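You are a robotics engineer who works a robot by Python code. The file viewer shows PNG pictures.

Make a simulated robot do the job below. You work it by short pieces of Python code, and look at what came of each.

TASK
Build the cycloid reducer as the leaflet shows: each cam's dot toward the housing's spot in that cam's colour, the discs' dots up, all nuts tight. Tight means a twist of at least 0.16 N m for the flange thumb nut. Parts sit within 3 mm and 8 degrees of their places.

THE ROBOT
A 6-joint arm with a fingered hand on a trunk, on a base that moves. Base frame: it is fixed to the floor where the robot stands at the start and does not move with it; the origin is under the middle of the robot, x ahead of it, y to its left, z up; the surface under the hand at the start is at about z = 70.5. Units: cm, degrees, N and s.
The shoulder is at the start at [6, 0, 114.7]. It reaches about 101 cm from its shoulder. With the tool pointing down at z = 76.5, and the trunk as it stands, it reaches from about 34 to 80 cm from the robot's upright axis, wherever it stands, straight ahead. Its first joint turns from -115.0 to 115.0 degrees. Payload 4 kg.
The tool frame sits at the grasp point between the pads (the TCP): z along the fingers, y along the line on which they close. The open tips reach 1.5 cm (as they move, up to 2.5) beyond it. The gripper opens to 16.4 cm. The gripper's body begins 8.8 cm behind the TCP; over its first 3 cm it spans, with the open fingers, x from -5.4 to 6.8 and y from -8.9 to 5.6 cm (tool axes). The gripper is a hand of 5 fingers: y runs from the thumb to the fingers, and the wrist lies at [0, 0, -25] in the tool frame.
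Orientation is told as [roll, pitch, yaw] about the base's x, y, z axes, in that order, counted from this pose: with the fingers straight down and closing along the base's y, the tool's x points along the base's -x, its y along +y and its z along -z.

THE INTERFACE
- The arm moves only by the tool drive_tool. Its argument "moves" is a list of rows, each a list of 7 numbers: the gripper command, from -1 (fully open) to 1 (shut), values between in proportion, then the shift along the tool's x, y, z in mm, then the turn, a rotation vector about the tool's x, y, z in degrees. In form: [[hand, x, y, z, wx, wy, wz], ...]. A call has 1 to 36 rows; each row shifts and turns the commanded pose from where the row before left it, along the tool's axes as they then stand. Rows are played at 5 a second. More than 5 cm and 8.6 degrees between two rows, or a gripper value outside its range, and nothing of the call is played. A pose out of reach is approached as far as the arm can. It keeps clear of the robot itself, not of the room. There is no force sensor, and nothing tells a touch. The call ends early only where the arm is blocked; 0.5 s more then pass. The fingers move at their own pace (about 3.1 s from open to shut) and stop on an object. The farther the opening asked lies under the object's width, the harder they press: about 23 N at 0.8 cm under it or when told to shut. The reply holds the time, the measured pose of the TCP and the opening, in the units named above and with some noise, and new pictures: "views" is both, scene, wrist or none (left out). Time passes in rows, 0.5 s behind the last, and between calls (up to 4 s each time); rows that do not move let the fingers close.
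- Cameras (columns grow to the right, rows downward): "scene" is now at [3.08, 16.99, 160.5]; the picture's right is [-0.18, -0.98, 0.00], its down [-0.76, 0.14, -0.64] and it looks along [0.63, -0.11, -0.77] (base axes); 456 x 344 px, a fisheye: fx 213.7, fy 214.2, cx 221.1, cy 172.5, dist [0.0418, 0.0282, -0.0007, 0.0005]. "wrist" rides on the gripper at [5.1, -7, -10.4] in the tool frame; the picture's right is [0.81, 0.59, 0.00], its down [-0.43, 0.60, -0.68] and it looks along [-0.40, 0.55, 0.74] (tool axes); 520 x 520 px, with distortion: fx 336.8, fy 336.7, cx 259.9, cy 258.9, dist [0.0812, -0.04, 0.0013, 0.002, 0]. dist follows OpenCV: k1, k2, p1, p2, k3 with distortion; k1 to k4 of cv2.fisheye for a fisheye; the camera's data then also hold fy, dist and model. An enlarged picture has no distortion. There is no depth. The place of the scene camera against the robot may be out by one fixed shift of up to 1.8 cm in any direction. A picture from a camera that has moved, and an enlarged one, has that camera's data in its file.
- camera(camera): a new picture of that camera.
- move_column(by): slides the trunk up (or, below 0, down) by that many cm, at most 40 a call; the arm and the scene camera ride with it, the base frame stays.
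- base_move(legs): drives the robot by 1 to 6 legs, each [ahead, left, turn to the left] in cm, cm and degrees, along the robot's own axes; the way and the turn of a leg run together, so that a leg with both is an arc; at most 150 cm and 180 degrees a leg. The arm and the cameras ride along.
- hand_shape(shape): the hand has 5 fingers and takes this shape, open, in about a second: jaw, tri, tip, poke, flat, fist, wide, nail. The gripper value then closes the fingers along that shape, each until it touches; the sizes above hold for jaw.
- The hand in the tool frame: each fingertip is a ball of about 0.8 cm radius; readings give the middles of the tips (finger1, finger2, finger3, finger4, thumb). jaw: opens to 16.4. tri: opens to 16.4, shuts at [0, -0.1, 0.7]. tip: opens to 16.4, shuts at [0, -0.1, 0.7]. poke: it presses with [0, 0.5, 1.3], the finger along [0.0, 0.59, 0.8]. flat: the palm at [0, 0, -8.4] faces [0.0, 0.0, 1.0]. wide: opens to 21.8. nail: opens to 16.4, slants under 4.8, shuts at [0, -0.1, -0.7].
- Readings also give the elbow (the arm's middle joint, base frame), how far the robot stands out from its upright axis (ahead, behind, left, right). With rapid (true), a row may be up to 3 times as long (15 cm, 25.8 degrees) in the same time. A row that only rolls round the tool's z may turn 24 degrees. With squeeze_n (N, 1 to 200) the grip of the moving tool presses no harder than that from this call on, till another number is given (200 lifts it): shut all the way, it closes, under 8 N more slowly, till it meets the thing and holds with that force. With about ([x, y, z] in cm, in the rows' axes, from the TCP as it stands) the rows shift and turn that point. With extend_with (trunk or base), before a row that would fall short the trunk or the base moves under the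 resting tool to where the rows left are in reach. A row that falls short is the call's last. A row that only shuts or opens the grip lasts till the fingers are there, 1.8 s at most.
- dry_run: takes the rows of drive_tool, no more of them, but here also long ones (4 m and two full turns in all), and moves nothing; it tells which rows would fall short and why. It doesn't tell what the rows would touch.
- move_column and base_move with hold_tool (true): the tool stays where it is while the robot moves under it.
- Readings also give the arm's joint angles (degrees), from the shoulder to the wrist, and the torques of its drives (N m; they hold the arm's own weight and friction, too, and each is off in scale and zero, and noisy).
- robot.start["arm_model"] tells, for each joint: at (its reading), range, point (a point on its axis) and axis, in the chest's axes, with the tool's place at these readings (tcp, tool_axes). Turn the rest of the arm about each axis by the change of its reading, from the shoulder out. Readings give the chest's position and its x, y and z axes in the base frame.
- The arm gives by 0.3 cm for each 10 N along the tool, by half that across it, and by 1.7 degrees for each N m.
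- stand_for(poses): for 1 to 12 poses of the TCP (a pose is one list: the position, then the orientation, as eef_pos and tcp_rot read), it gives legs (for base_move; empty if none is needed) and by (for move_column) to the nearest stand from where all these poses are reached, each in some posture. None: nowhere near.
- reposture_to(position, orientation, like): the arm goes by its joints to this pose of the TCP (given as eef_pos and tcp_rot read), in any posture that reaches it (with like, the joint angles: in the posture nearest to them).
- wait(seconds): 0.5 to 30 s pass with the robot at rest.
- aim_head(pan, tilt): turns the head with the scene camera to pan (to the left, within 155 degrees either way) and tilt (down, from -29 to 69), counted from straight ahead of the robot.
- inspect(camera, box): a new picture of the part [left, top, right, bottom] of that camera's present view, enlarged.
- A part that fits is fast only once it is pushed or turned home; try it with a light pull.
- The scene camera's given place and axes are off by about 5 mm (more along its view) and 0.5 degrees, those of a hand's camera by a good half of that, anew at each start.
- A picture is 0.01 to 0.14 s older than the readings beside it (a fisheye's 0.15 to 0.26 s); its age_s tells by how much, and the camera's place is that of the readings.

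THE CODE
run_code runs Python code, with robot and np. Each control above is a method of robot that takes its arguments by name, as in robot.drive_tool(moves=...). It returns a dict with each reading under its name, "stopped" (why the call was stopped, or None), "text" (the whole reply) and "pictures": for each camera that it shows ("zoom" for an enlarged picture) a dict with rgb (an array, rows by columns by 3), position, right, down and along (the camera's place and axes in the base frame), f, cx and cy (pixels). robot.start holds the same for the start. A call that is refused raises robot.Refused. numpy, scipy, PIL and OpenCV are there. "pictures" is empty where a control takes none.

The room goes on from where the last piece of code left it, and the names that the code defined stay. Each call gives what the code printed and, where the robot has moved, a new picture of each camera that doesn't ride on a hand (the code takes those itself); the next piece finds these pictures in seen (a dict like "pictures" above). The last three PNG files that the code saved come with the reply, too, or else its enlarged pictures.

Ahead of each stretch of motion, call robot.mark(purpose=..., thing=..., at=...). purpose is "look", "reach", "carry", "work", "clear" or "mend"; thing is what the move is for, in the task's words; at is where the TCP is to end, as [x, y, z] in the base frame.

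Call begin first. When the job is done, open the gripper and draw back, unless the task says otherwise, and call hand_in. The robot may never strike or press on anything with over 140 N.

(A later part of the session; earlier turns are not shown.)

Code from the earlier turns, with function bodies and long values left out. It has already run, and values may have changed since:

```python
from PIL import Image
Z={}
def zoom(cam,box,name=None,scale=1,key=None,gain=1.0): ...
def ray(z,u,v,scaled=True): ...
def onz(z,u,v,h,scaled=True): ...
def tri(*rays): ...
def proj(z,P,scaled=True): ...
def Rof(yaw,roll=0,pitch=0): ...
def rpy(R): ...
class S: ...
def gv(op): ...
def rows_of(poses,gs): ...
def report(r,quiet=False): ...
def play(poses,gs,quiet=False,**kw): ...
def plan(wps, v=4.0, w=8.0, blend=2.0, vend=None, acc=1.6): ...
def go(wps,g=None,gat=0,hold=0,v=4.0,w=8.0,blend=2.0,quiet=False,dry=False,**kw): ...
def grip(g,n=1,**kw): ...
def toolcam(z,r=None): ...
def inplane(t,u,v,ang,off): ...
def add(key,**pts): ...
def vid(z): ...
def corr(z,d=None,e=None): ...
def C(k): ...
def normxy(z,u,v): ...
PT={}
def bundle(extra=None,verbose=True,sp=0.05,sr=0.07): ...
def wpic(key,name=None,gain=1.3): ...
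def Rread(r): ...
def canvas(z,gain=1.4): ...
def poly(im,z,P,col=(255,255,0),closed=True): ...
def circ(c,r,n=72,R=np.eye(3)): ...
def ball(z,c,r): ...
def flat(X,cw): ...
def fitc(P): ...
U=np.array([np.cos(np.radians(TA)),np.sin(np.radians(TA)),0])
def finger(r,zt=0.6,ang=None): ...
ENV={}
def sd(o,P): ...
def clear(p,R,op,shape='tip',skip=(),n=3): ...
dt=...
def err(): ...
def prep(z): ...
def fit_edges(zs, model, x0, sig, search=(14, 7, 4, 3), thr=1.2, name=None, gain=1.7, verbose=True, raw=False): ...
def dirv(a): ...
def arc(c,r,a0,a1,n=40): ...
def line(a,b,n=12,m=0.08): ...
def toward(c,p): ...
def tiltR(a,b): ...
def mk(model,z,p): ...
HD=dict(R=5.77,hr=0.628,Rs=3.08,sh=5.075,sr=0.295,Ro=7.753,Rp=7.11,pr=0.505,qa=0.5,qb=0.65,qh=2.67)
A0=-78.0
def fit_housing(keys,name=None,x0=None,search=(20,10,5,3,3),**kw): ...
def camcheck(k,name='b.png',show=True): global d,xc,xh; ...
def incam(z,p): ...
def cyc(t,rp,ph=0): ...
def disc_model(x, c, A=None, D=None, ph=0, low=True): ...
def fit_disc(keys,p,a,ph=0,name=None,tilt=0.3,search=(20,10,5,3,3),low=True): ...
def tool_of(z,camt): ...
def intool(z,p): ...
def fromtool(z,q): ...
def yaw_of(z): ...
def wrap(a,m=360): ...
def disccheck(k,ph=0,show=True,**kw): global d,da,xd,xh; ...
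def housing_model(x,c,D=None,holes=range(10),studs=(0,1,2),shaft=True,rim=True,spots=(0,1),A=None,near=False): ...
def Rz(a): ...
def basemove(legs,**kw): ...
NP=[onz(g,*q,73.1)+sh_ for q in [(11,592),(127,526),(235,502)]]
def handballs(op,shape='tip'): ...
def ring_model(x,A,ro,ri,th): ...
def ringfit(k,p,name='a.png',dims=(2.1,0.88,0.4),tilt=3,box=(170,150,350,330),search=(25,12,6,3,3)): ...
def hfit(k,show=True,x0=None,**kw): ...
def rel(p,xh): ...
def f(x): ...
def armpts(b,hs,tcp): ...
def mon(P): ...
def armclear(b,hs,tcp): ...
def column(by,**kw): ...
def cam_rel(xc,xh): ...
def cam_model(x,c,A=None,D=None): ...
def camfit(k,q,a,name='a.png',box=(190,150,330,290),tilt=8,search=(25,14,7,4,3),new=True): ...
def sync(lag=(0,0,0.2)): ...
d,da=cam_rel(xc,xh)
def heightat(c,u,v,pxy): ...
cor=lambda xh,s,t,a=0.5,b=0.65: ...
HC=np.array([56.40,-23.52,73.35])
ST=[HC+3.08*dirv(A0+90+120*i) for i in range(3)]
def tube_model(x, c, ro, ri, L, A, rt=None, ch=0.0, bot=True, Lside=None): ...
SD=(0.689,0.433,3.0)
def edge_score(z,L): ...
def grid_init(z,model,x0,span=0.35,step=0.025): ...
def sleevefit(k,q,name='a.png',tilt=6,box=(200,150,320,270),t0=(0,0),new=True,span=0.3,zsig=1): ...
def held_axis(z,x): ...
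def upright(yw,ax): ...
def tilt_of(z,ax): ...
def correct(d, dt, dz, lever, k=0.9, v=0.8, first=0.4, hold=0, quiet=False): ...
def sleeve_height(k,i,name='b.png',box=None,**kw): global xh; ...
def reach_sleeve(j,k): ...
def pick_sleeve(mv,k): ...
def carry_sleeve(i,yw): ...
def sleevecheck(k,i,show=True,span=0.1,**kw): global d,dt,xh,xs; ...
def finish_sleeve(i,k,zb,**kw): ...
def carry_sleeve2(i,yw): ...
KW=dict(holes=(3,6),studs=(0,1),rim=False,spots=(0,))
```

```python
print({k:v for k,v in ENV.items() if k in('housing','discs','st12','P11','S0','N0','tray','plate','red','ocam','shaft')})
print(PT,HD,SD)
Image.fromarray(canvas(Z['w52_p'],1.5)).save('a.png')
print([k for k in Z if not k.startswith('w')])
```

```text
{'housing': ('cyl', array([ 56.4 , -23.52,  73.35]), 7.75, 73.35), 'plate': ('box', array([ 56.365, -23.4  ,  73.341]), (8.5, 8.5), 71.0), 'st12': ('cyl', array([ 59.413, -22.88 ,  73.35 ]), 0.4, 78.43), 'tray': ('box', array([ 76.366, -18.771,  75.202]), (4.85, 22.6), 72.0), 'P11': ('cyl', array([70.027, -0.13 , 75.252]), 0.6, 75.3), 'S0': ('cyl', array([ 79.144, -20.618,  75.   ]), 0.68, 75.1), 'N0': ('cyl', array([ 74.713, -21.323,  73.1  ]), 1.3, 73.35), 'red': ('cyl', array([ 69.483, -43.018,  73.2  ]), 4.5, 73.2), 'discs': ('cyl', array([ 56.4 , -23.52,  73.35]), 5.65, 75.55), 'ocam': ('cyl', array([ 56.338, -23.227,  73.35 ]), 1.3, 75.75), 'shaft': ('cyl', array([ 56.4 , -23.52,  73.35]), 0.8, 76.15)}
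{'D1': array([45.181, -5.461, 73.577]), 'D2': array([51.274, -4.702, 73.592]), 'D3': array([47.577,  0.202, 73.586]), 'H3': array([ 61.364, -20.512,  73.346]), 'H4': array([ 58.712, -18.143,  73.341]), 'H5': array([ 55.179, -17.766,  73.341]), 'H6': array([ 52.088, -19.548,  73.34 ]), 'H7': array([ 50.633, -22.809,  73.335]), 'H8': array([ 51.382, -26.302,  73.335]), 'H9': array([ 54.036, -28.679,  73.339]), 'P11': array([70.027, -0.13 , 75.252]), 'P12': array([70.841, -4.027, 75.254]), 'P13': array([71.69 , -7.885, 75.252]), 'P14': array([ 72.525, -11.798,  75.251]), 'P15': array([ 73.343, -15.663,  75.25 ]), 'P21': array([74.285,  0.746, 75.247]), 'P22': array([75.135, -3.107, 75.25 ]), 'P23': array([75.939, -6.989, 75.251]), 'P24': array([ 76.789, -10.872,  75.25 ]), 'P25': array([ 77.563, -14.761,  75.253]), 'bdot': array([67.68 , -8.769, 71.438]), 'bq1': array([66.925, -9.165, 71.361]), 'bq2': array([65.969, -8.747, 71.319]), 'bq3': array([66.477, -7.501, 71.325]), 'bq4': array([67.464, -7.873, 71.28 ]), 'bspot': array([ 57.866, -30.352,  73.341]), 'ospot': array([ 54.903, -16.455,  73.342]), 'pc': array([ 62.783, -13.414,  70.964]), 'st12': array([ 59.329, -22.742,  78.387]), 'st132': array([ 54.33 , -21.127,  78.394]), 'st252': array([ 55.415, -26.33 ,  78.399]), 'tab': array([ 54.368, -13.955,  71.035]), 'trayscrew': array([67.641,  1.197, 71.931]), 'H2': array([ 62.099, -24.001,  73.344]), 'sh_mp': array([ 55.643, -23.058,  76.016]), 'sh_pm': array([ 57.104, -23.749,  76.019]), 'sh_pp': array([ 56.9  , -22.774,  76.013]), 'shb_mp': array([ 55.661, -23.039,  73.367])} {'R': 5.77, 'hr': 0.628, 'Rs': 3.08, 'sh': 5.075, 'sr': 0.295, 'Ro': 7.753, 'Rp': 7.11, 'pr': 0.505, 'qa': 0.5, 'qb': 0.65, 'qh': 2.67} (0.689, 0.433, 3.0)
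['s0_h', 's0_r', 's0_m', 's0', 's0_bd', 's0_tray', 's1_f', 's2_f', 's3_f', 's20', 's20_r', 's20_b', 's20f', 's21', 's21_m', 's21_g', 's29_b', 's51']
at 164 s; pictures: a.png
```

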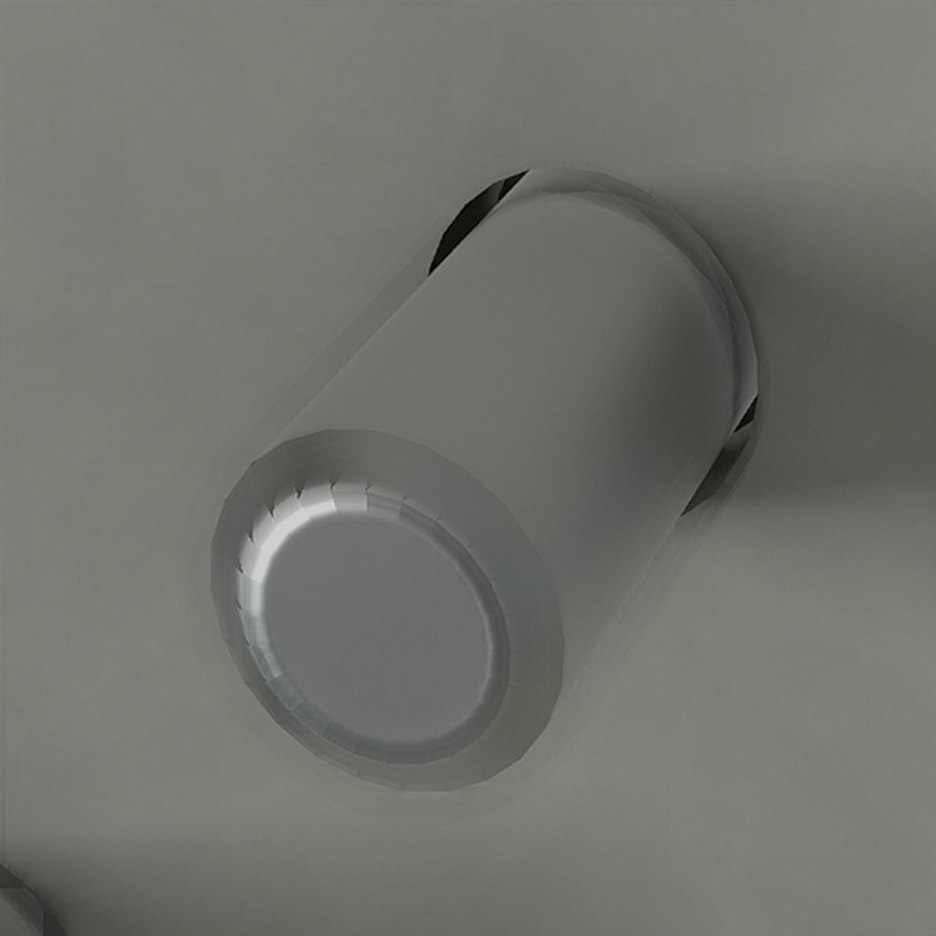

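```python
for k in ['S0','S1','S2']: ENV.pop(k,None)
for i in range(3): ENV['sl%d'%i]=('cyl',ST[i],0.69,76.42)
HP=[HC+5.77*dirv(A0+36*i) for i in range(10)]
for i in range(10): ENV['Q%d'%i]=('cyl',HP[i],0.6,73.35+3.2)
yaws=np.arange(-270,71,10)
for i in range(10):
    row=[]
    for yw in yaws:
        R=Rof(yw);p=HP[i]+[0,0,4.2]-R@[0.2,0.08,0]
        c=min(clear(p,R,op,'held',skip=['Q%d'%i,'discs','ocam'],n=1)[0][0] for op in(1.1,2.2))
        row.append(c)
    print(i,'th',wrap(A0+36*i),' '.join('%d:%.1f'%(y,c) for y,c in zip(yaws,row) if c>0.25))
for k in ['P11','P13','P15','P21','P23','P25']:
    row=[]
    for yw in yaws:
        R=Rof(yw);p=PT[k]+[0,0,0.3]-R@[0.2,0.08,0]
        row.append(min(clear(p,R,op,'held',skip=[k],n=1)[0][0] for op in(1.1,2.4)))
    print(k,' '.join('%d:%.1f'%(y,c) for y,c in zip(yaws,row) if c>0.25))
print(PT['P11']-PT['P15'])
```

```text
0 th -78.0 -190:0.8 -180:0.5 -50:0.3 -40:0.3 40:0.3
1 th -42.0 -260:0.3 -250:0.3 -150:0.4 -140:0.9 -130:1.3 -120:0.8 -110:0.5 40:0.3 70:0.3
2 th -6.0 -80:0.4 -50:0.3
3 th 30.0 -220:0.3 60:0.5 70:0.3
4 th 66.0 -260:0.4 -190:0.4 -180:0.3 -150:0.3 -70:0.3 -40:0.9 -30:1.3 -20:0.8 -10:0.3
5 th 102.0 -110:0.4 20:0.8 30:1.0
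6 th 138.0 
7 th 174.0 -180:0.4 -150:0.4 -70:0.3 60:0.5 70:1.2
8 th -150.0 -250:0.3 -240:0.9 -230:1.2 -220:1.0 -10:0.3 0:0.4
9 th -114.0 
P11 -230:0.6 -180:0.4 -170:0.7 -160:0.7 -100:0.4 -90:0.6 -80:1.0 -70:0.7 -20:0.3 40:0.7 50:1.1 60:1.2 70:0.7
P13 -230:0.6 -220:0.3 -80:1.0 -70:0.7
P15 -230:0.7 -220:1.2 -210:0.9 -200:0.4 -80:1.0 -70:0.9 -60:0.5 10:0.3 20:0.7
P21 -260:1.0 -250:0.9 -240:0.5 -180:0.3 -170:0.7 -160:0.7 -100:0.3 -50:0.7 -40:1.2 -30:0.9 -20:0.5 40:0.6
P23 -260:1.0 -250:0.7 -50:0.6
P25 -270:0.6 -260:1.0 -250:0.7 -200:0.3 -140:0.7 -130:1.1 -120:1.2 -110:0.7 -50:0.6 0:0.4 10:0.7 20:0.6
[-3.316 15.533  0.003]
at 164 s; pictures: none, as the robot has not moved
```

```python
yaws=np.arange(-260,61,4)
HB={op:handballs(op,'held') for op in(1.1,2.2,2.4)}
def cl_each(p,R,ops,keys):
    out={}
    P=np.concatenate([HB[op][1] for op in ops]);W=P[:,:3]@R.T+p
    return {k:(sd(ENV[k],W)-P[:,3]).min() for k in keys}
fixed=['st12','st132','st252','sl0','sl1','sl2','shaft']
TAB={}
for i in range(10):
    for yw in yaws:
        R=Rof(yw);p=HP[i]+[0,0,4.2]-R@[0.2,0.08,0]
        TAB[i,yw]=cl_each(p,R,(1.1,2.2),fixed+['Q%d'%j for j in range(10) if j!=i])
def hc(i,yw,placed):
    t=TAB[i,yw];return min([t[k] for k in fixed]+[t['Q%d'%j] for j in placed])
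for i in range(10):
    print('hole',i,'th',wrap(A0+36*i))
    for nm,pl in(('none',[]),('prev',[(i-1)%10]),('next',[(i+1)%10]),('both',[(i-1)%10,(i+1)%10])):
        pl=pl+[j for j in range(10) if j not in(i,(i-1)%10,(i+1)%10)]
        c=np.array([hc(i,y,pl) for y in yaws]);pk=[k for k in range(len(c)) if c[k]>0.45 and c[k]>=c[max(k-1,0)] and c[k]>=c[min(k+1,len(c)-1)]]
        print('   ',nm,' '.join('%d:%.2f'%(yaws[k],c[k]) for k in pk))
```

```text
hole 0 th -78.0
    none -248:0.49 -188:0.76 -104:0.66 -40:1.00 40:0.60
    prev -188:0.76 -40:1.00
    next -188:0.76 -48:0.53 40:0.60
    both -188:0.76 -48:0.53
hole 1 th -42.0
    none -260:0.94 -132:1.36 20:1.35
    prev -132:1.36 20:1.35
    next -260:0.94 -132:1.36
    both -132:1.36
hole 2 th -6.0
    none -76:0.53 -16:0.68
    prev -76:0.53
    next -76:0.53
    both -76:0.53
hole 3 th 30.0
    none 4:0.66 60:0.62
    prev 60:0.62
    next 60:0.53
    both 60:0.53
hole 4 th 66.0
    none -244:1.41 -168:1.37 -32:1.34
    prev -244:1.41 -188:0.49 -32:1.34
    next -168:1.37 -32:1.34
    both -188:0.49 -32:1.34
hole 5 th 102.0
    none -192:0.64 -112:0.76 -52:0.49 28:0.98
    prev -192:0.64 28:0.98
    next -112:0.76 28:0.98
    both 28:0.98
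hole 6 th 138.0
    none -248:0.66 -32:0.52 -16:0.61
    prev 
    next 
    both 
hole 7 th 174.0
    none -212:0.65 -140:1.24 -64:0.95 4:0.62 60:0.53
    prev -140:1.24 60:0.53
    next -156:0.53 -64:0.95 60:0.53
    both -156:0.53 60:0.53
hole 8 th -150.0
    none -232:1.27 -160:0.68 -88:1.02 -8:1.26 56:0.61
    prev -232:1.27 -88:1.02
    next -232:1.27 -8:1.23
    both -232:1.27
hole 9 th -114.0
    none -140:0.58 -124:0.68
    prev 
    next 
    both
at 164 s; pictures: none, as the robot has not moved
```

```python
z=zoom('scene',[150,90,300,240],'a.png',1.8,key='s74',gain=1.3)
print(z['rgb'].shape)
zoom('scene',[165,120,215,170],'b.png',1.8,gain=1.3)
```

```text
(456, 456, 3)
at 164 s; pictures: a.png, b.png
```

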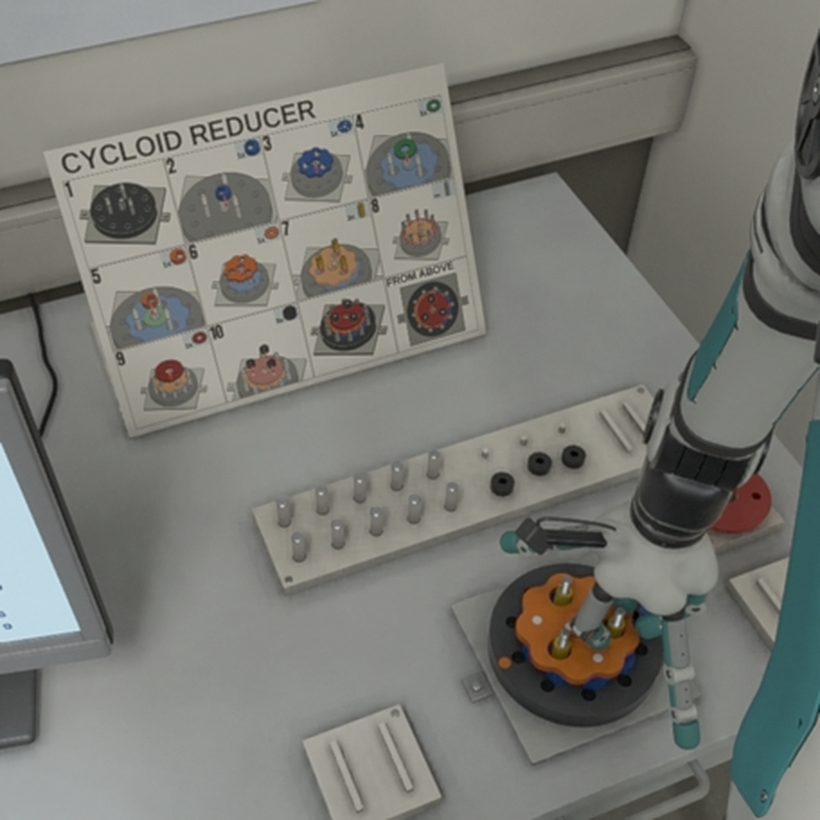

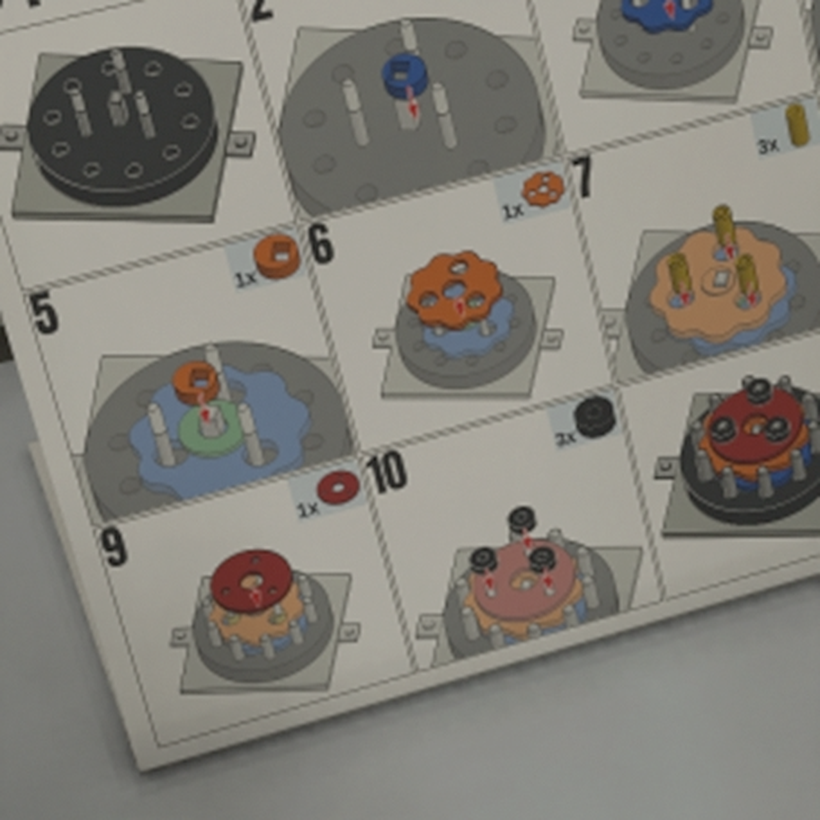

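```python
c=C('s74')
for uv in[(130,435),(486,335),(285,592)]:
    p=onz(c,*uv,70.45);print(p.round(1),((p-ENV['tray'][1])@U).round(1))
zoom('scene',[205,120,245,160],'b.png',1.8,gain=1.3)
ORDER=[(9,-124),(6,-16),(3,4),(4,-32),(5,28),(0,-40),(2,-76),(1,-132),(7,-140),(8,-232)]
PK=['P%d%d'%(a,b) for a in(1,2) for b in range(1,6)]
TT={}
for k in PK:
    for yw in yaws:
        R=Rof(yw);p=PT[k]+[0,0,0.3]-R@[0.2,0.08,0]
        TT[k,yw]=cl_each(p,R,(1.1,2.4),[q for q in PK if q!=k]+['N0','N1','N2'])
import itertools
def tcl(k,yw,left): t=TT[k,yw];return min([t[q] for q in left if q!=k]+[t[q] for q in('N0','N1','N2')])
left=list(PK);prev=-155;PLAN=[]
for h,yw in ORDER:
    best=None
    for k in left:
        if any(q in left for q in['P%d%d'%(a,b) for a in(1,2) for b in range(int(k[2])+2,6)]):continue
        for y in yaws:
            cc=tcl(k,y,left)
            if cc<0.75:continue
            cost=max(abs(y-prev),40)+max(abs(y-yw),40)+0.2*abs(y-yw)-15*min(cc,1.2)-4*int(k[2])
            if best is None or cost<best[0]:best=(cost,k,y,cc)
    PLAN.append((best[1],int(best[2]),h,yw));print(PLAN[-1],round(best[3],2));left.remove(best[1]);prev=yw
```

```text
[90.  15.7 70.4] 20.6
[ 98.1 -25.4  70.4] 19.8
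[67.5  1.7 70.4] -4.3
('P25', -124, 9, -124) 1.19
('P15', -68, 6, -16) 1.25
('P14', 16, 3, 4) 0.87
('P24', 12, 4, -32) 0.77
('P23', 12, 5, 28) 0.79
('P13', 16, 0, -40) 0.85
('P12', -76, 2, -76) 1.2
('P22', -116, 1, -132) 1.3
('P21', -140, 7, -140) 2.05
('P11', -192, 8, -232) 15.4
at 164 s; pictures: b.png
```

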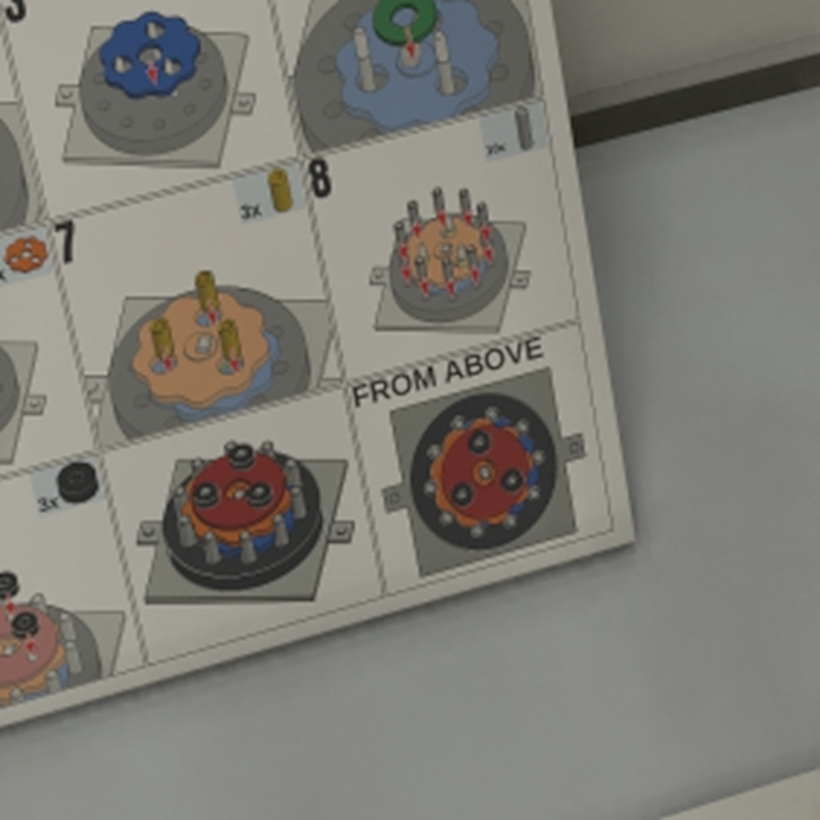

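```python
PD=dict(r=0.6,rt=0.455,ch=0.145,L=4.5)
def pin_model(x,c,Ls=3.0,bot=False,D=None,s0=0.0):
    D=D or PD;T=tiltR(x[3],x[4]);v=T.T@(c['position']-x[:3]);a=np.degrees(np.arctan2(v[1],v[0]));b=np.degrees(np.arccos(D['r']/np.hypot(v[0],v[1])))
    out=[arc([0,0,-D['ch']],D['r'],0,360,50),arc([0,0,0],D['rt'],0,360,30)]
    for s in(1,-1):out.append(line(D['r']*dirv(a+s*b)-[0,0,D['ch']+s0],D['r']*dirv(a+s*b)-[0,0,Ls],36,0.04))
    if bot:out.append(arc([0,0,-D['L']+D['ch']],D['r'],a-80,a+80,30))
    return [P@T.T+x[:3] for P in out]
def reach_pin(n,k,up=80.8):
    pk,yw=PLAN[n][:2];P=PT[pk]
    robot.mark(purpose='reach',thing='ring pin',at=[P[0],P[1],75.6])
    e0=np.array([0.15,-0.25,0.15]);Rn=Rof(yw);tg=P-Rn@[0.18,0.06,0]
    r=go([(np.r_[S.p[:2],up],None,2),(np.r_[tg[:2],up-1.0]-e0,Rn,4),(np.r_[tg[:2],77.5]-e0,None,2)],g=gv(2.4),gat=0.9,blend=1.5)
    return r
reach_pin(0,'w75')
z=zoom('wrist',[200,140,320,260],'a.png',1.8,key='w75',gain=1.3)
```

```text
t 166.5 pos [77.33, -14.88, 77.64] rot [-0.1, 0.0, -124.4] open 2.33 err [ 0.07 -0.25  0.29] [ 0.1  0.1 -0.4] stopped None
   j [1.8, 59.1, 0.0, 77.4, 0.0, 43.5, 33.1] tq [-0.92, -25.83, 0.34, -8.16, 0.07, 0.05, -0.15]
at 166 s; pictures: scene, a.png
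```

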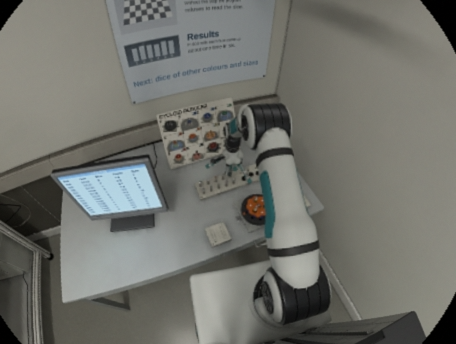

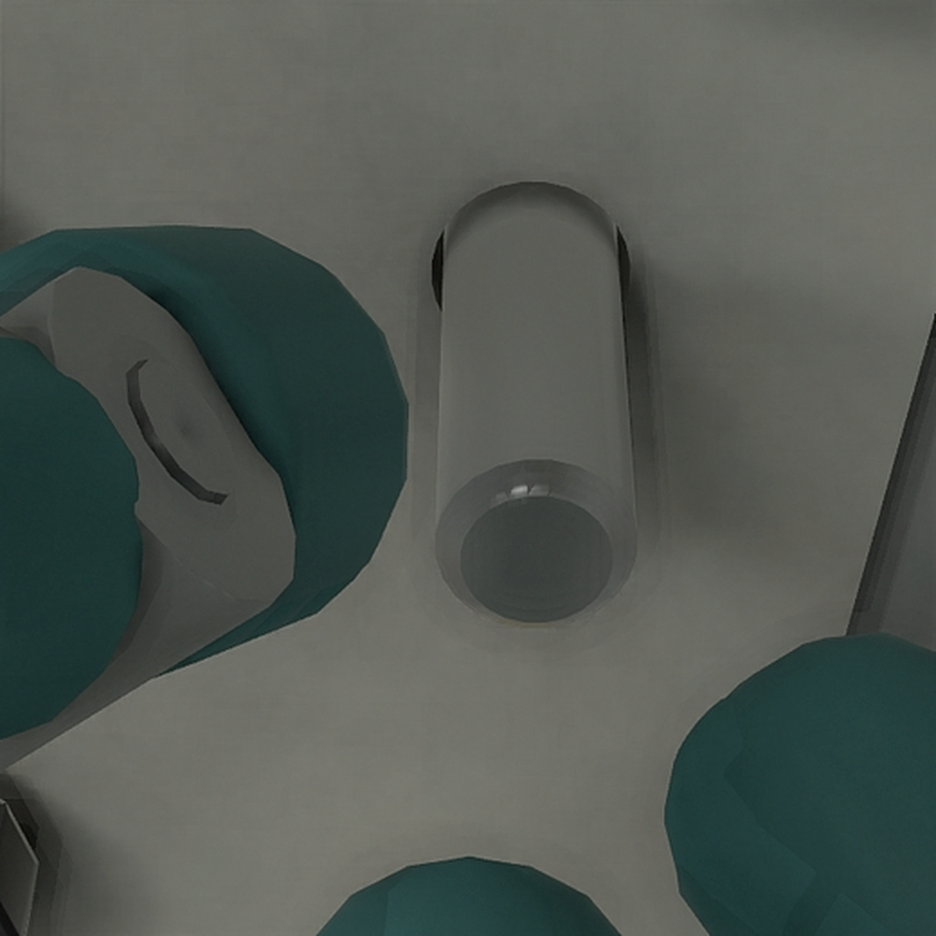

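```python
z=Z['w75'];P=PT['P25']
x=grid_init(z,lambda x,c:pin_model(x,c)[:2],list(P)+[0,0],0.4)
def m(x,c):
    D=dict(r=x[5],rt=x[6],ch=x[7],L=4.5);A=toward(c,x[:3])
    return pin_model(x,c,D=D,Ls=2.6)+[arc([x[0],x[1],x[9]],x[8],A-110,A+110,40)]
x1=fit_edges(z,m,list(x)+[0.6,0.455,0.145,0.7,72.0],[1,1,0.02,.05,.05,.1,.1,.1,.1,.3],search=(8,5,3),thr=0.6,name='a.png',gain=1.3)
print(intool(z,x1[:3]),x1[2]-x1[9])
```

```text
fit [ 77.865 -14.796  75.37    0.011  -0.02    0.597   0.446   0.151   0.671  71.982] n 174 of 192 inl 163 med 0.14
[0.389 0.226 2.306] 3.3880821042138933
at 166 s; pictures: a.png
```

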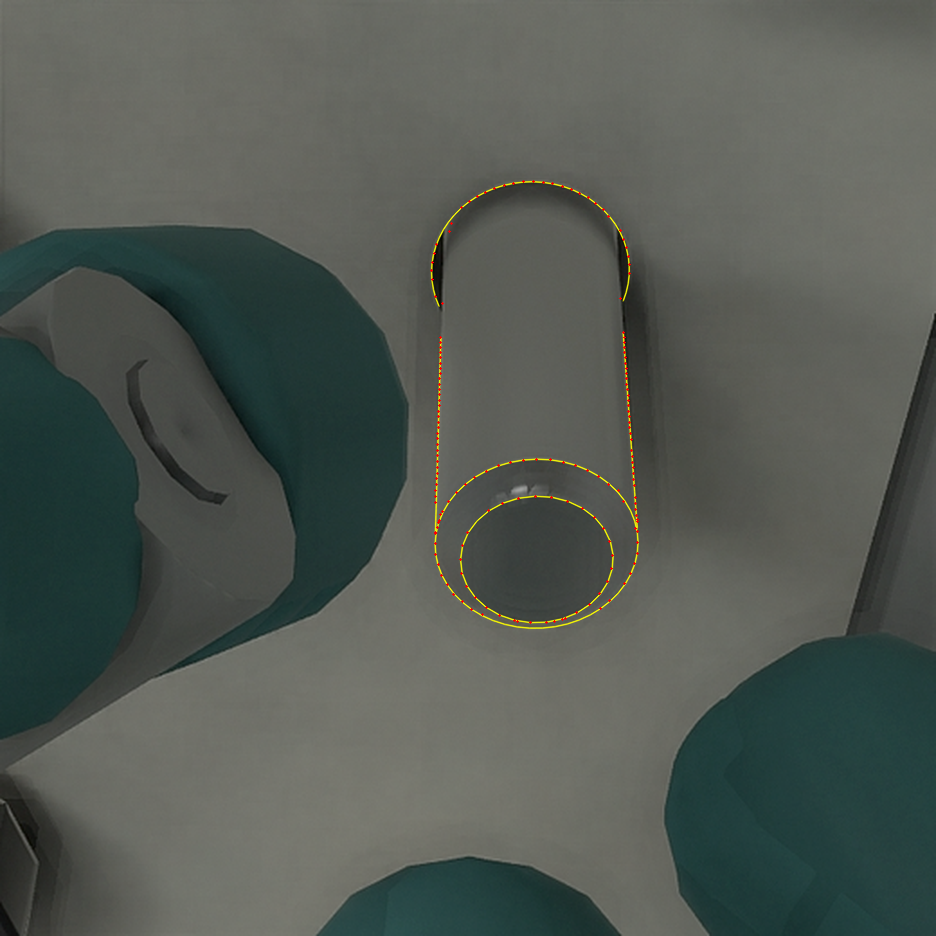

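```python
PD=dict(r=0.597,rt=0.446,ch=0.15,L=4.5)
GP=np.array([0.18,0.06,0.25])
def pinfit(k,q,name='a.png',tilt=6,box=(200,140,320,260),t0=(0,0),new=True,span=0.3,bot=False,Ls=3.2,tspan=7,verbose=True):
    z=zoom('wrist',box,None,1.8,key=k) if new else Z[k];p=fromtool(z,q)
    m=lambda x,c:pin_model(x,c,Ls=Ls,bot=bot)
    x=grid_init(z,lambda x,c:m(x,c)[:2],list(p)+list(t0),span)
    x=fit_edges(z,lambda x,c:m(x,c)[:2],x,[1,1,1,.5,.5],search=(5,3),verbose=False,thr=0.6)
    best=(-1,None);c=corr(z)
    for a in np.arange(-tspan,tspan+.1,0.7):
        for b in np.arange(-tspan,tspan+.1,0.7):
            y=x.copy();y[3:]+=[a,b];s=edge_score(z,m(y,c)[2:])
            if s>best[0]:best=(s,y)
    x=fit_edges(z,m,best[1],[1,1,1,tilt,tilt],name=name,search=(5,3,3),thr=0.6,gain=1.4,verbose=verbose)
    h,a=held_axis(z,x)
    if verbose:print('in tool',h,'axis',a)
    return x
def pick_pin(q,k,sq=8):
    mv=S.R@(q-GP)
    r=go([(S.p+[mv[0]*0.9,mv[1]*0.9,-0.6],None,0.8),(S.p+[mv[0]*0.9,mv[1]*0.9,mv[2]],None,0.8)],blend=0.2,quiet=True)
    r=grip(1.0,n=4,squeeze_n=sq);print(r['fingertips'])
    xs=pinfit(k,GP,name='c.png');S.held,S.ax=held_axis(Z[k],xs)
    return np.linalg.norm(S.held-GP)<0.45 and S.ax[2]>0.993
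ok=pick_pin(intool(z,x1[:3]),'w76');print(ok)
```

```text
t 169.4 pos [77.53, -14.97, 75.63] rot [-0.1, 0.0, -124.5] open 0.65 err [ 0.04 -0.42  0.34] [ 0.1  0.1 -0.5] stopped None
   j [1.8, 61.7, 0.0, 75.7, 0.0, 42.6, 33.2] tq [-1.27, -26.44, 0.03, -8.61, 0.01, 0.04, -0.1]
[[9.67, -3.18, 0.12], [0.86, 1.01, 0.69], [-0.58, 0.85, 0.71], [-9.71, -3.06, 0.14], [0.0, -1.2, 0.73]]
fit [ 77.952 -14.85   75.348  -0.83    1.271] n 66 of 152 inl 62 med 0.12
in tool [0.247 0.071 0.35 ] axis [-0.019 -0.008  1.   ]
True
at 169 s; pictures: scene, c.png
```

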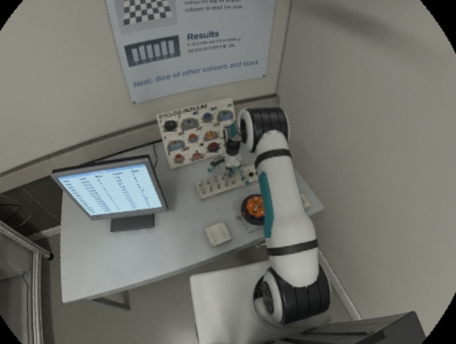

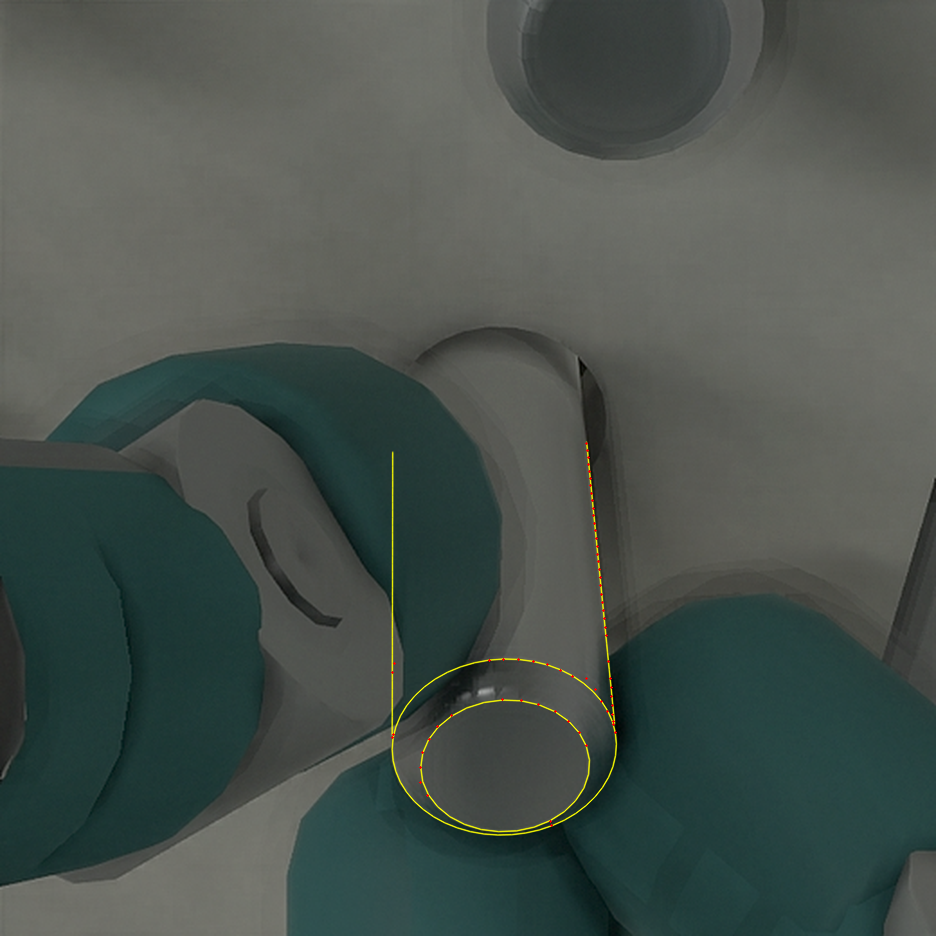

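```python
def carry_pin(n,zb=3.0):
    h,yw=PLAN[n][2:];P=HP[h]
    robot.mark(purpose='carry',thing='ring pin',at=[P[0],P[1],77.5])
    Rn=upright(yw,S.ax*[0.6,0.6,1]/np.linalg.norm(S.ax*[0.6,0.6,1]));tg=P+[0,0,zb]-Rn@(S.held+PD['L']*S.ax);e0=np.array([0.15,-0.15,0.2])
    u=tg[:2]-S.p[:2];u/=np.linalg.norm(u)
    # height needed on the way: studs under the path?
    a=S.p[:2];dm=min(np.linalg.norm((s[:2]-a)-u*np.clip((s[:2]-a)@u,0,np.linalg.norm(tg[:2]-a))) for s in ST)
    top=84.3 if dm<2.2 else 82.6
    return go([(S.p+[0,0,1.6],None,0.7),(np.r_[S.p[:2],81.3],None,2.5),(np.r_[S.p[:2]+5*u,top],None,3.5),(np.r_[tg[:2],top]-e0*[1,1,0],Rn,4),(tg-e0,None,1.5)],blend=1.0,hold=0)
carry_pin(0)
zoom('wrist',[40,0,480,440],'a.png',2,gain=1.5);zoom('wrist',[200,120,320,240],'b.png',1.8,gain=1.4,key='w77')
```

```text
t 172.9 pos [53.87, -29.02, 81.19] rot [0.5, 0.8, -124.3] open 0.01 err [ 0.14 -0.23  0.19] [-0.  -0.3 -0.3] stopped None
   j [22.2, 33.4, 0.0, 123.5, 1.9, 22.5, 10.8] tq [-1.77, -16.49, 0.31, -5.49, 0.02, -0.05, -0.07]
at 173 s; pictures: scene, a.png, b.png
```

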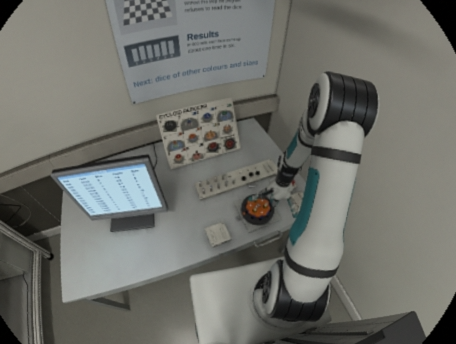

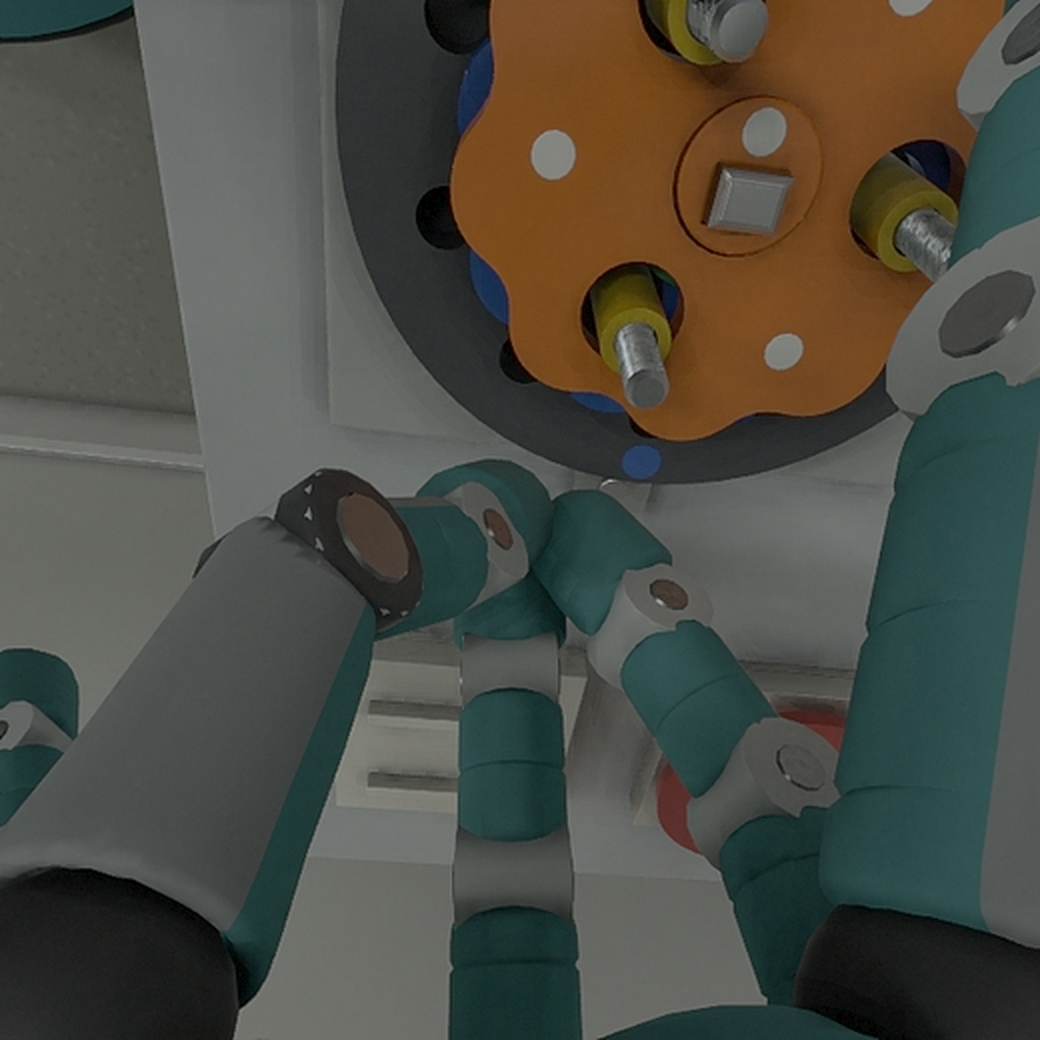

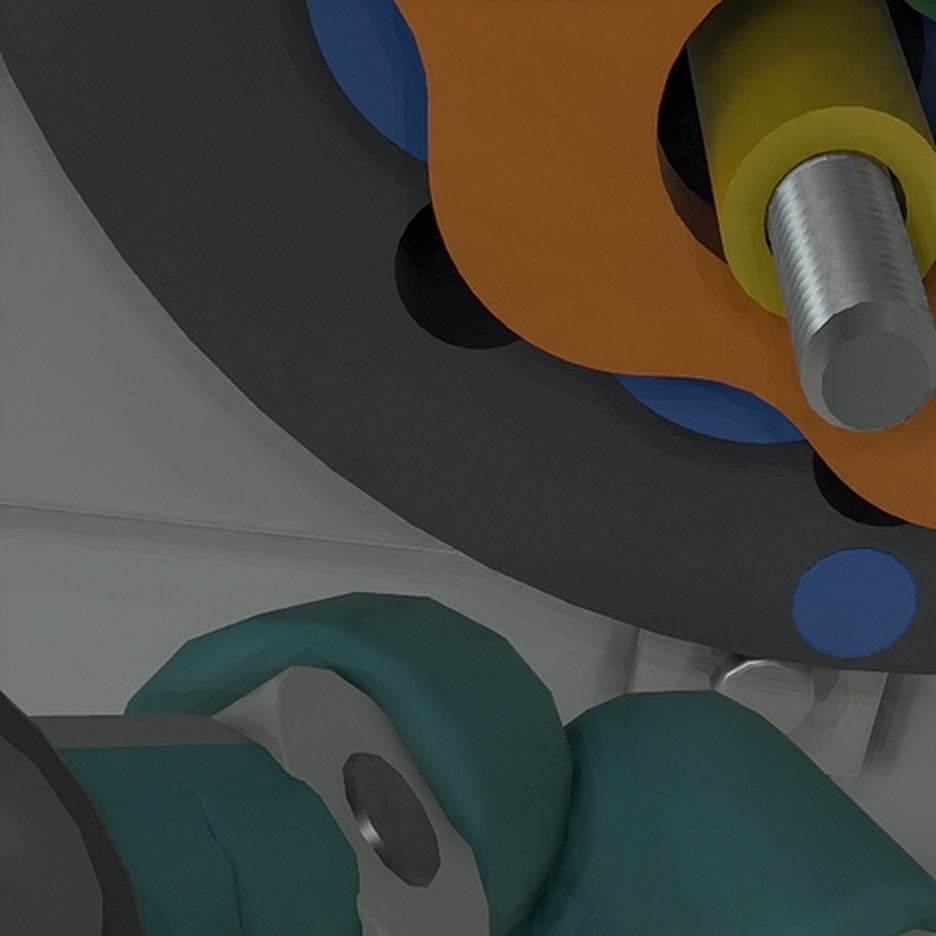

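```python
z=zoom('scene',[180,150,320,270],'a.png',2.4,key='s78',gain=1.3)
z=zoom('scene',[215,160,275,220],'b.png',2.0,key='s78b',gain=1.3)
```

```text
at 173 s; pictures: a.png, b.png
```

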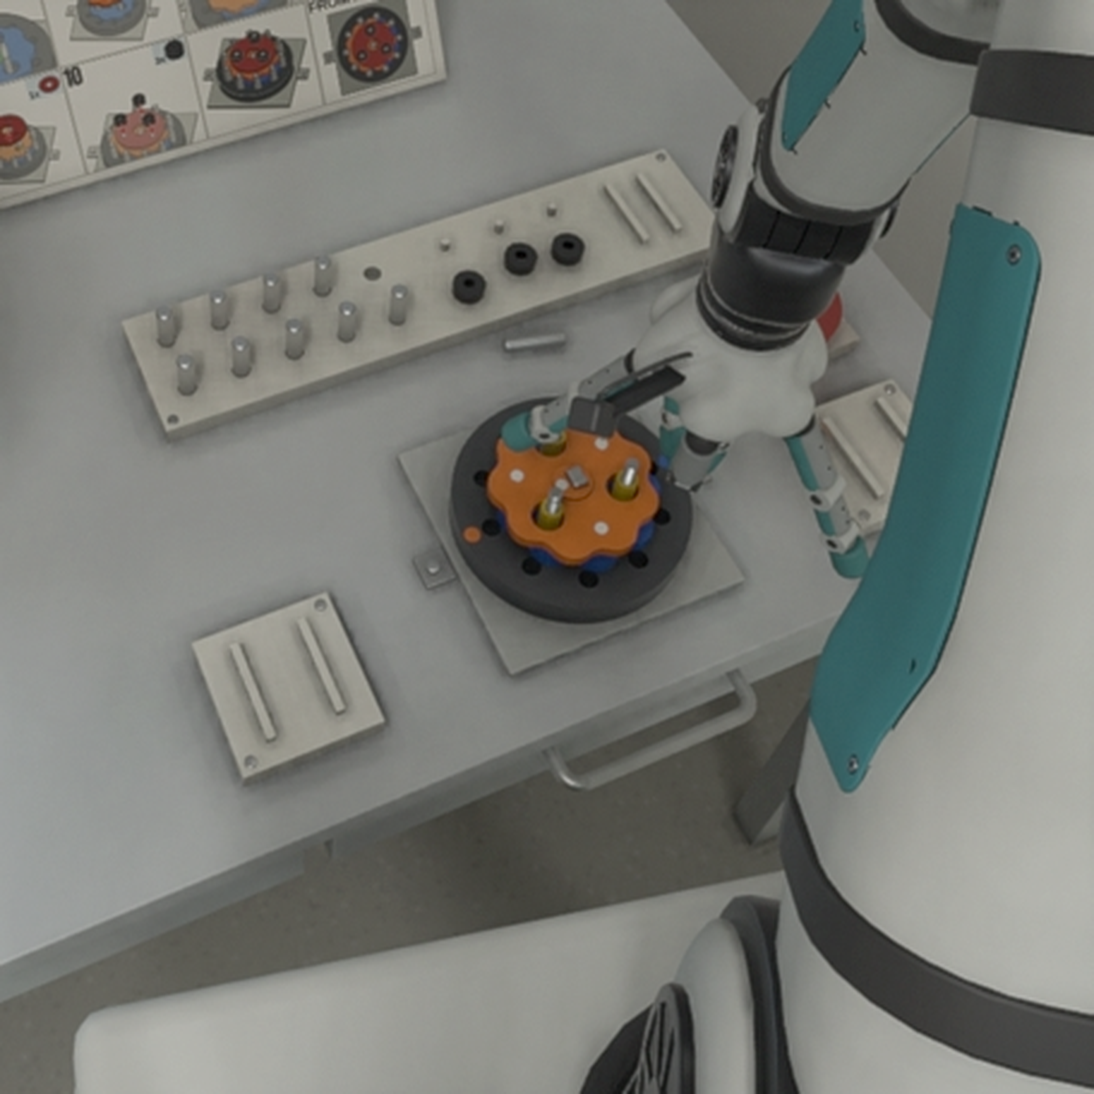

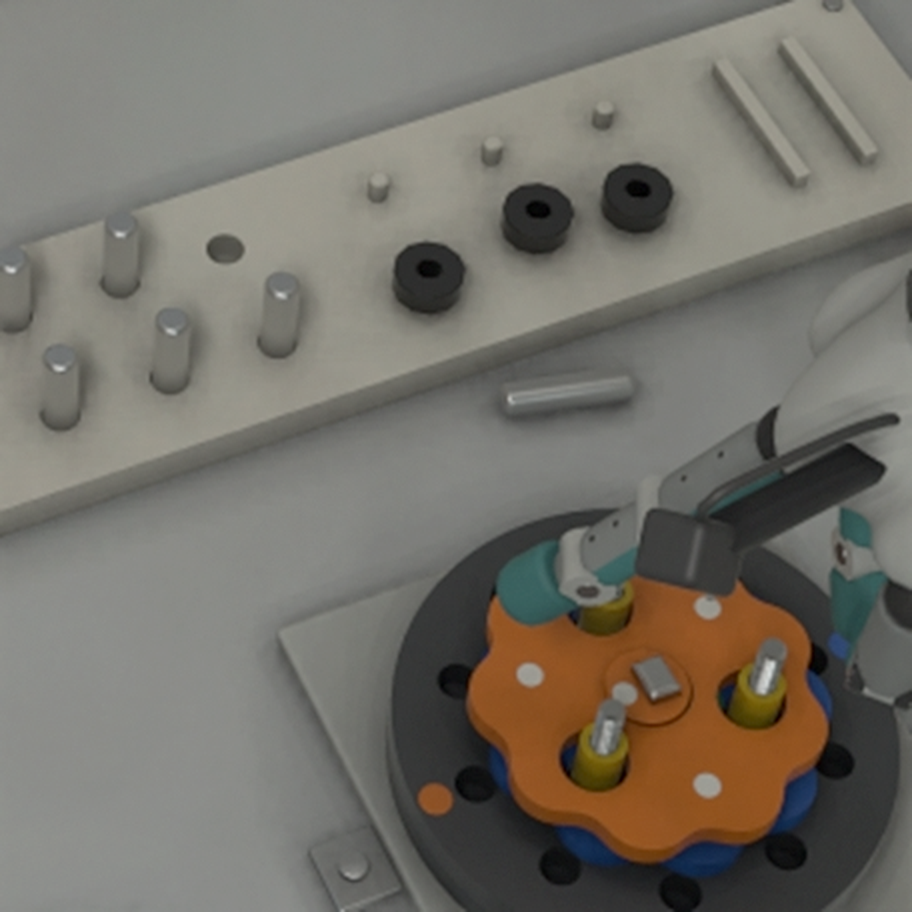

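```python
print(S.last['fingertips'] if isinstance(S.last,dict) else None)
z=zoom('scene',[240,177,264,194],None,2.0,key='s79',gain=1.3)
c=C('s78b');e1=onz(c,503,402,71.05);e2=onz(c,634,386,71.05);print(e1,e2,np.linalg.norm(e1-e2))
def lie_model(x,c):
    # x: centre x,y,z, heading, length
    a=dirv(x[3]);v=c['position']-x[:3];n=np.cross(a,v);n/=np.linalg.norm(n);w=np.cross(n,a);h=x[4]/2
    out=[line(x[:3]-a*(h-0.2)+s*0.597*n,x[:3]+a*(h-0.2)+s*0.597*n,30) for s in(1,-1)]
    t=np.radians(np.linspace(-80,80,20))[:,None]
    for s in(1,-1):
        near=np.sign(v@a)==s
        out.append(x[:3]+s*a*h+0.446*(np.sin(t)*n+(-1 if near else 1)*np.cos(t)*w))
    return out
d_=e2-e1
xl=fit_edges(z,lie_model,list((e1+e2)/2)+[np.degrees(np.arctan2(d_[1],d_[0])),4.4],[1,1,0.01,5,1],search=(6,4,3),name='a.png',gain=1.2)
print('off tray wall',((xl[:3]-ENV['tray'][1])@U+4.85).round(2))
for P in [PT['P15'],PT['P24'],ST[2]+[0,0,5.075],ST[1]+[0,0,5.075]]+list(NP):print(proj(c,P).round(0))
nm,B=handballs(1.1,'jaw');print(B[[i for i,n in enumerate(nm) if n=='thumb' or n=='th']].round(2), set(nm))
```

```text
[[9.93, -3.21, 0.08], [0.58, 0.41, 0.75], [-0.6, 0.43, 1.07], [-9.7, -3.21, 0.07], [0.05, -0.44, 0.65]]
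[ 70.363 -22.958  71.05 ] [ 70.223 -27.534  71.05 ] 4.577720214902767
fit [ 69.967 -25.233  71.05  -90.17    4.18 ] n 59 of 100 inl 57 med 0.12
off tray wall -2.77
[[280. 288.]]
[[120. 228.]]
[[776. 647.]]
[[615. 708.]]
[[430. 272.]]
[[538. 212.]]
[[638. 190.]]
[[ 0.   -1.35  0.68  0.95]
 [ 0.   -1.6   0.41  0.97]
 [ 0.   -1.85  0.14  0.98]
 [ 0.   -2.09 -0.13  1.  ]
 [ 0.   -2.34 -0.4   1.  ]
 [ 0.   -2.59 -0.67  1.  ]
 [ 0.   -2.84 -0.94  1.  ]
 [ 0.   -2.84 -0.94  0.95]
 [ 0.   -3.15 -1.4   0.97]
 [ 0.   -3.46 -1.87  0.98]
 [ 0.   -3.77 -2.33  1.  ]
 [ 0.   -4.08 -2.8   1.  ]
 [ 0.   -4.39 -3.26  1.  ]
 [ 0.   -4.7  -3.72  1.  ]
 [ 0.   -4.7  -3.72  1.15]
 [ 0.   -4.62 -4.65  1.15]
 [ 0.   -4.54 -5.58  1.15]
 [ 0.   -4.45 -6.51  1.15]
 [ 0.   -4.37 -7.44  1.15]
 [ 0.   -4.28 -8.37  1.15]
 [ 0.   -4.2  -9.3   1.15]] {'f4', 'th', 'f3', 'f2', 'f1'}
at 173 s; pictures: a.png
```

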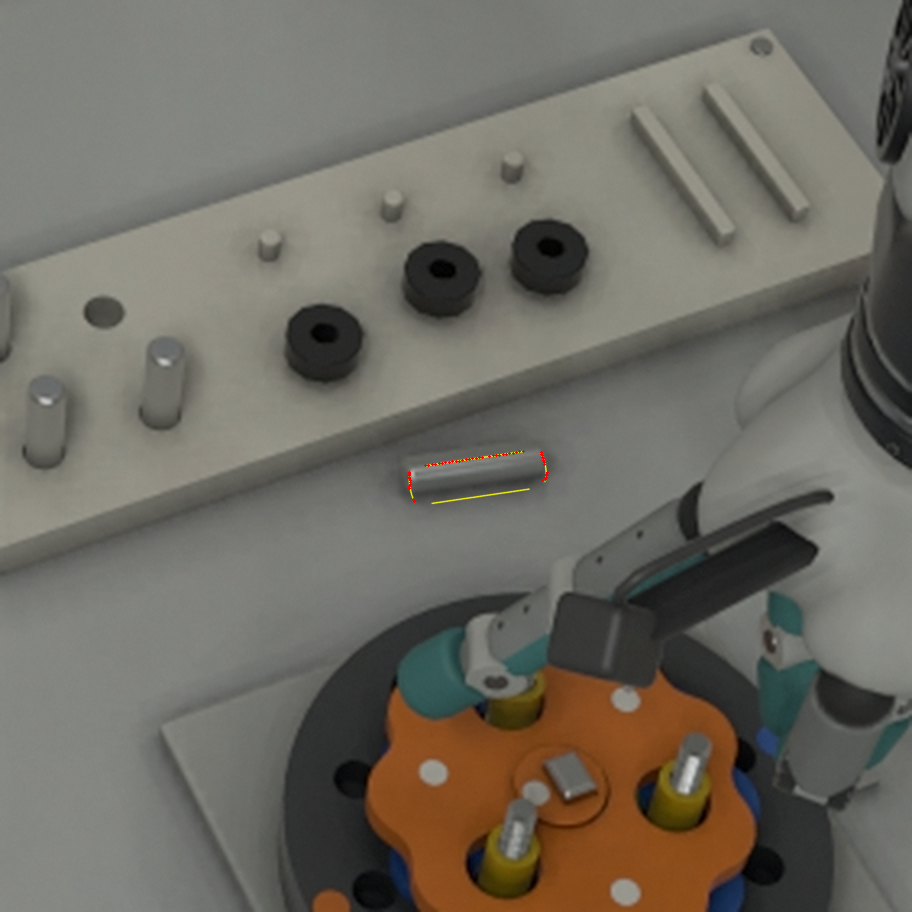

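```python
LIE=np.array([70.3,-25.25,71.05])
HJ={op:handballs(op,'jaw') for op in(0.9,2.0,2.4)}
def cl_j(p,R,ops,keys):
    P=np.concatenate([HJ[op][1] for op in ops]);W=P[:,:3]@R.T+p
    return {k:(sd(ENV[k],W)-P[:,3]).min() for k in keys}
for i in range(10): ENV['Q%d'%i]=('cyl',HP[i],0.6,73.35+3.3)
y72=np.arange(-144,-72,3)
for zt in(4.2,4.6):
  print('TCP',zt)
  for i in range(10):
    th=wrap(A0+36*i);row=[]
    for yw in y72:
        t=cl_j(HP[i]+[0,0,zt],Rof(yw),(0.9,2.0),fixed+['Q%d'%j for j in range(10) if j!=i])
        row.append((min(t.values()),min(t[k] for k in fixed)))
    row=np.array(row);k=row[:,0].argmax();k2=row[:,1].argmax()
    print(i,th,'all: yaw',y72[k],row[k,0].round(2),' no neighbours: yaw',y72[k2],row[k2,1].round(2))
for k,left in(('P15',['P14','P24']),('P24',['P14','P23','P13']),('P14',['P13','P23'])):
    print(k,' '.join('%d:%.2f'%(yw,min(cl_j(PT[k]+[0,0,0.0],Rof(yw),(0.9,2.4),left).values())) for yw in y72[::2]))
```

```text
TCP 4.2
0 -78.0 all: yaw -114 0.21  no neighbours: yaw -105 0.61
1 -42.0 all: yaw -108 0.37  no neighbours: yaw -129 1.37
2 -6.0 all: yaw -78 0.26  no neighbours: yaw -78 0.3
3 30.0 all: yaw -78 0.26  no neighbours: yaw -78 0.3
4 66.0 all: yaw -120 0.37  no neighbours: yaw -99 1.37
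5 102.0 all: yaw -114 0.21  no neighbours: yaw -123 0.61
6 138.0 all: yaw -126 0.09  no neighbours: yaw -126 0.09
7 174.0 all: yaw -78 0.26  no neighbours: yaw -138 0.95
8 -150.0 all: yaw -78 0.26  no neighbours: yaw -90 0.95
9 -114.0 all: yaw -102 0.09  no neighbours: yaw -102 0.09
TCP 4.6
0 -78.0 all: yaw -108 0.4  no neighbours: yaw -105 0.61
1 -42.0 all: yaw -111 0.55  no neighbours: yaw -129 1.42
2 -6.0 all: yaw -78 0.34  no neighbours: yaw -78 0.34
3 30.0 all: yaw -78 0.34  no neighbours: yaw -78 0.34
4 66.0 all: yaw -117 0.55  no neighbours: yaw -99 1.42
5 102.0 all: yaw -120 0.4  no neighbours: yaw -123 0.61
6 138.0 all: yaw -126 0.17  no neighbours: yaw -126 0.17
7 174.0 all: yaw -75 0.44  no neighbours: yaw -138 0.98
8 -150.0 all: yaw -81 0.44  no neighbours: yaw -90 0.98
9 -114.0 all: yaw -102 0.17  no neighbours: yaw -102 0.17
P15 -144:0.22 -138:0.50 -132:0.78 -126:0.49 -120:0.22 -114:-0.03 -108:-0.23 -102:-0.36 -96:-0.41 -90:-0.36 -84:-0.23 -78:-0.03
P24 -144:-0.04 -138:0.08 -132:0.27 -126:0.52 -120:0.25 -114:0.00 -108:-0.20 -102:-0.34 -96:-0.39 -90:-0.35 -84:-0.22 -78:-0.07
P14 -144:0.25 -138:0.53 -132:0.82 -126:0.53 -120:0.26 -114:0.01 -108:-0.19 -102:-0.32 -96:-0.37 -90:-0.32 -84:-0.19 -78:0.01
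at 173 s; pictures: none, as the robot has not moved
```

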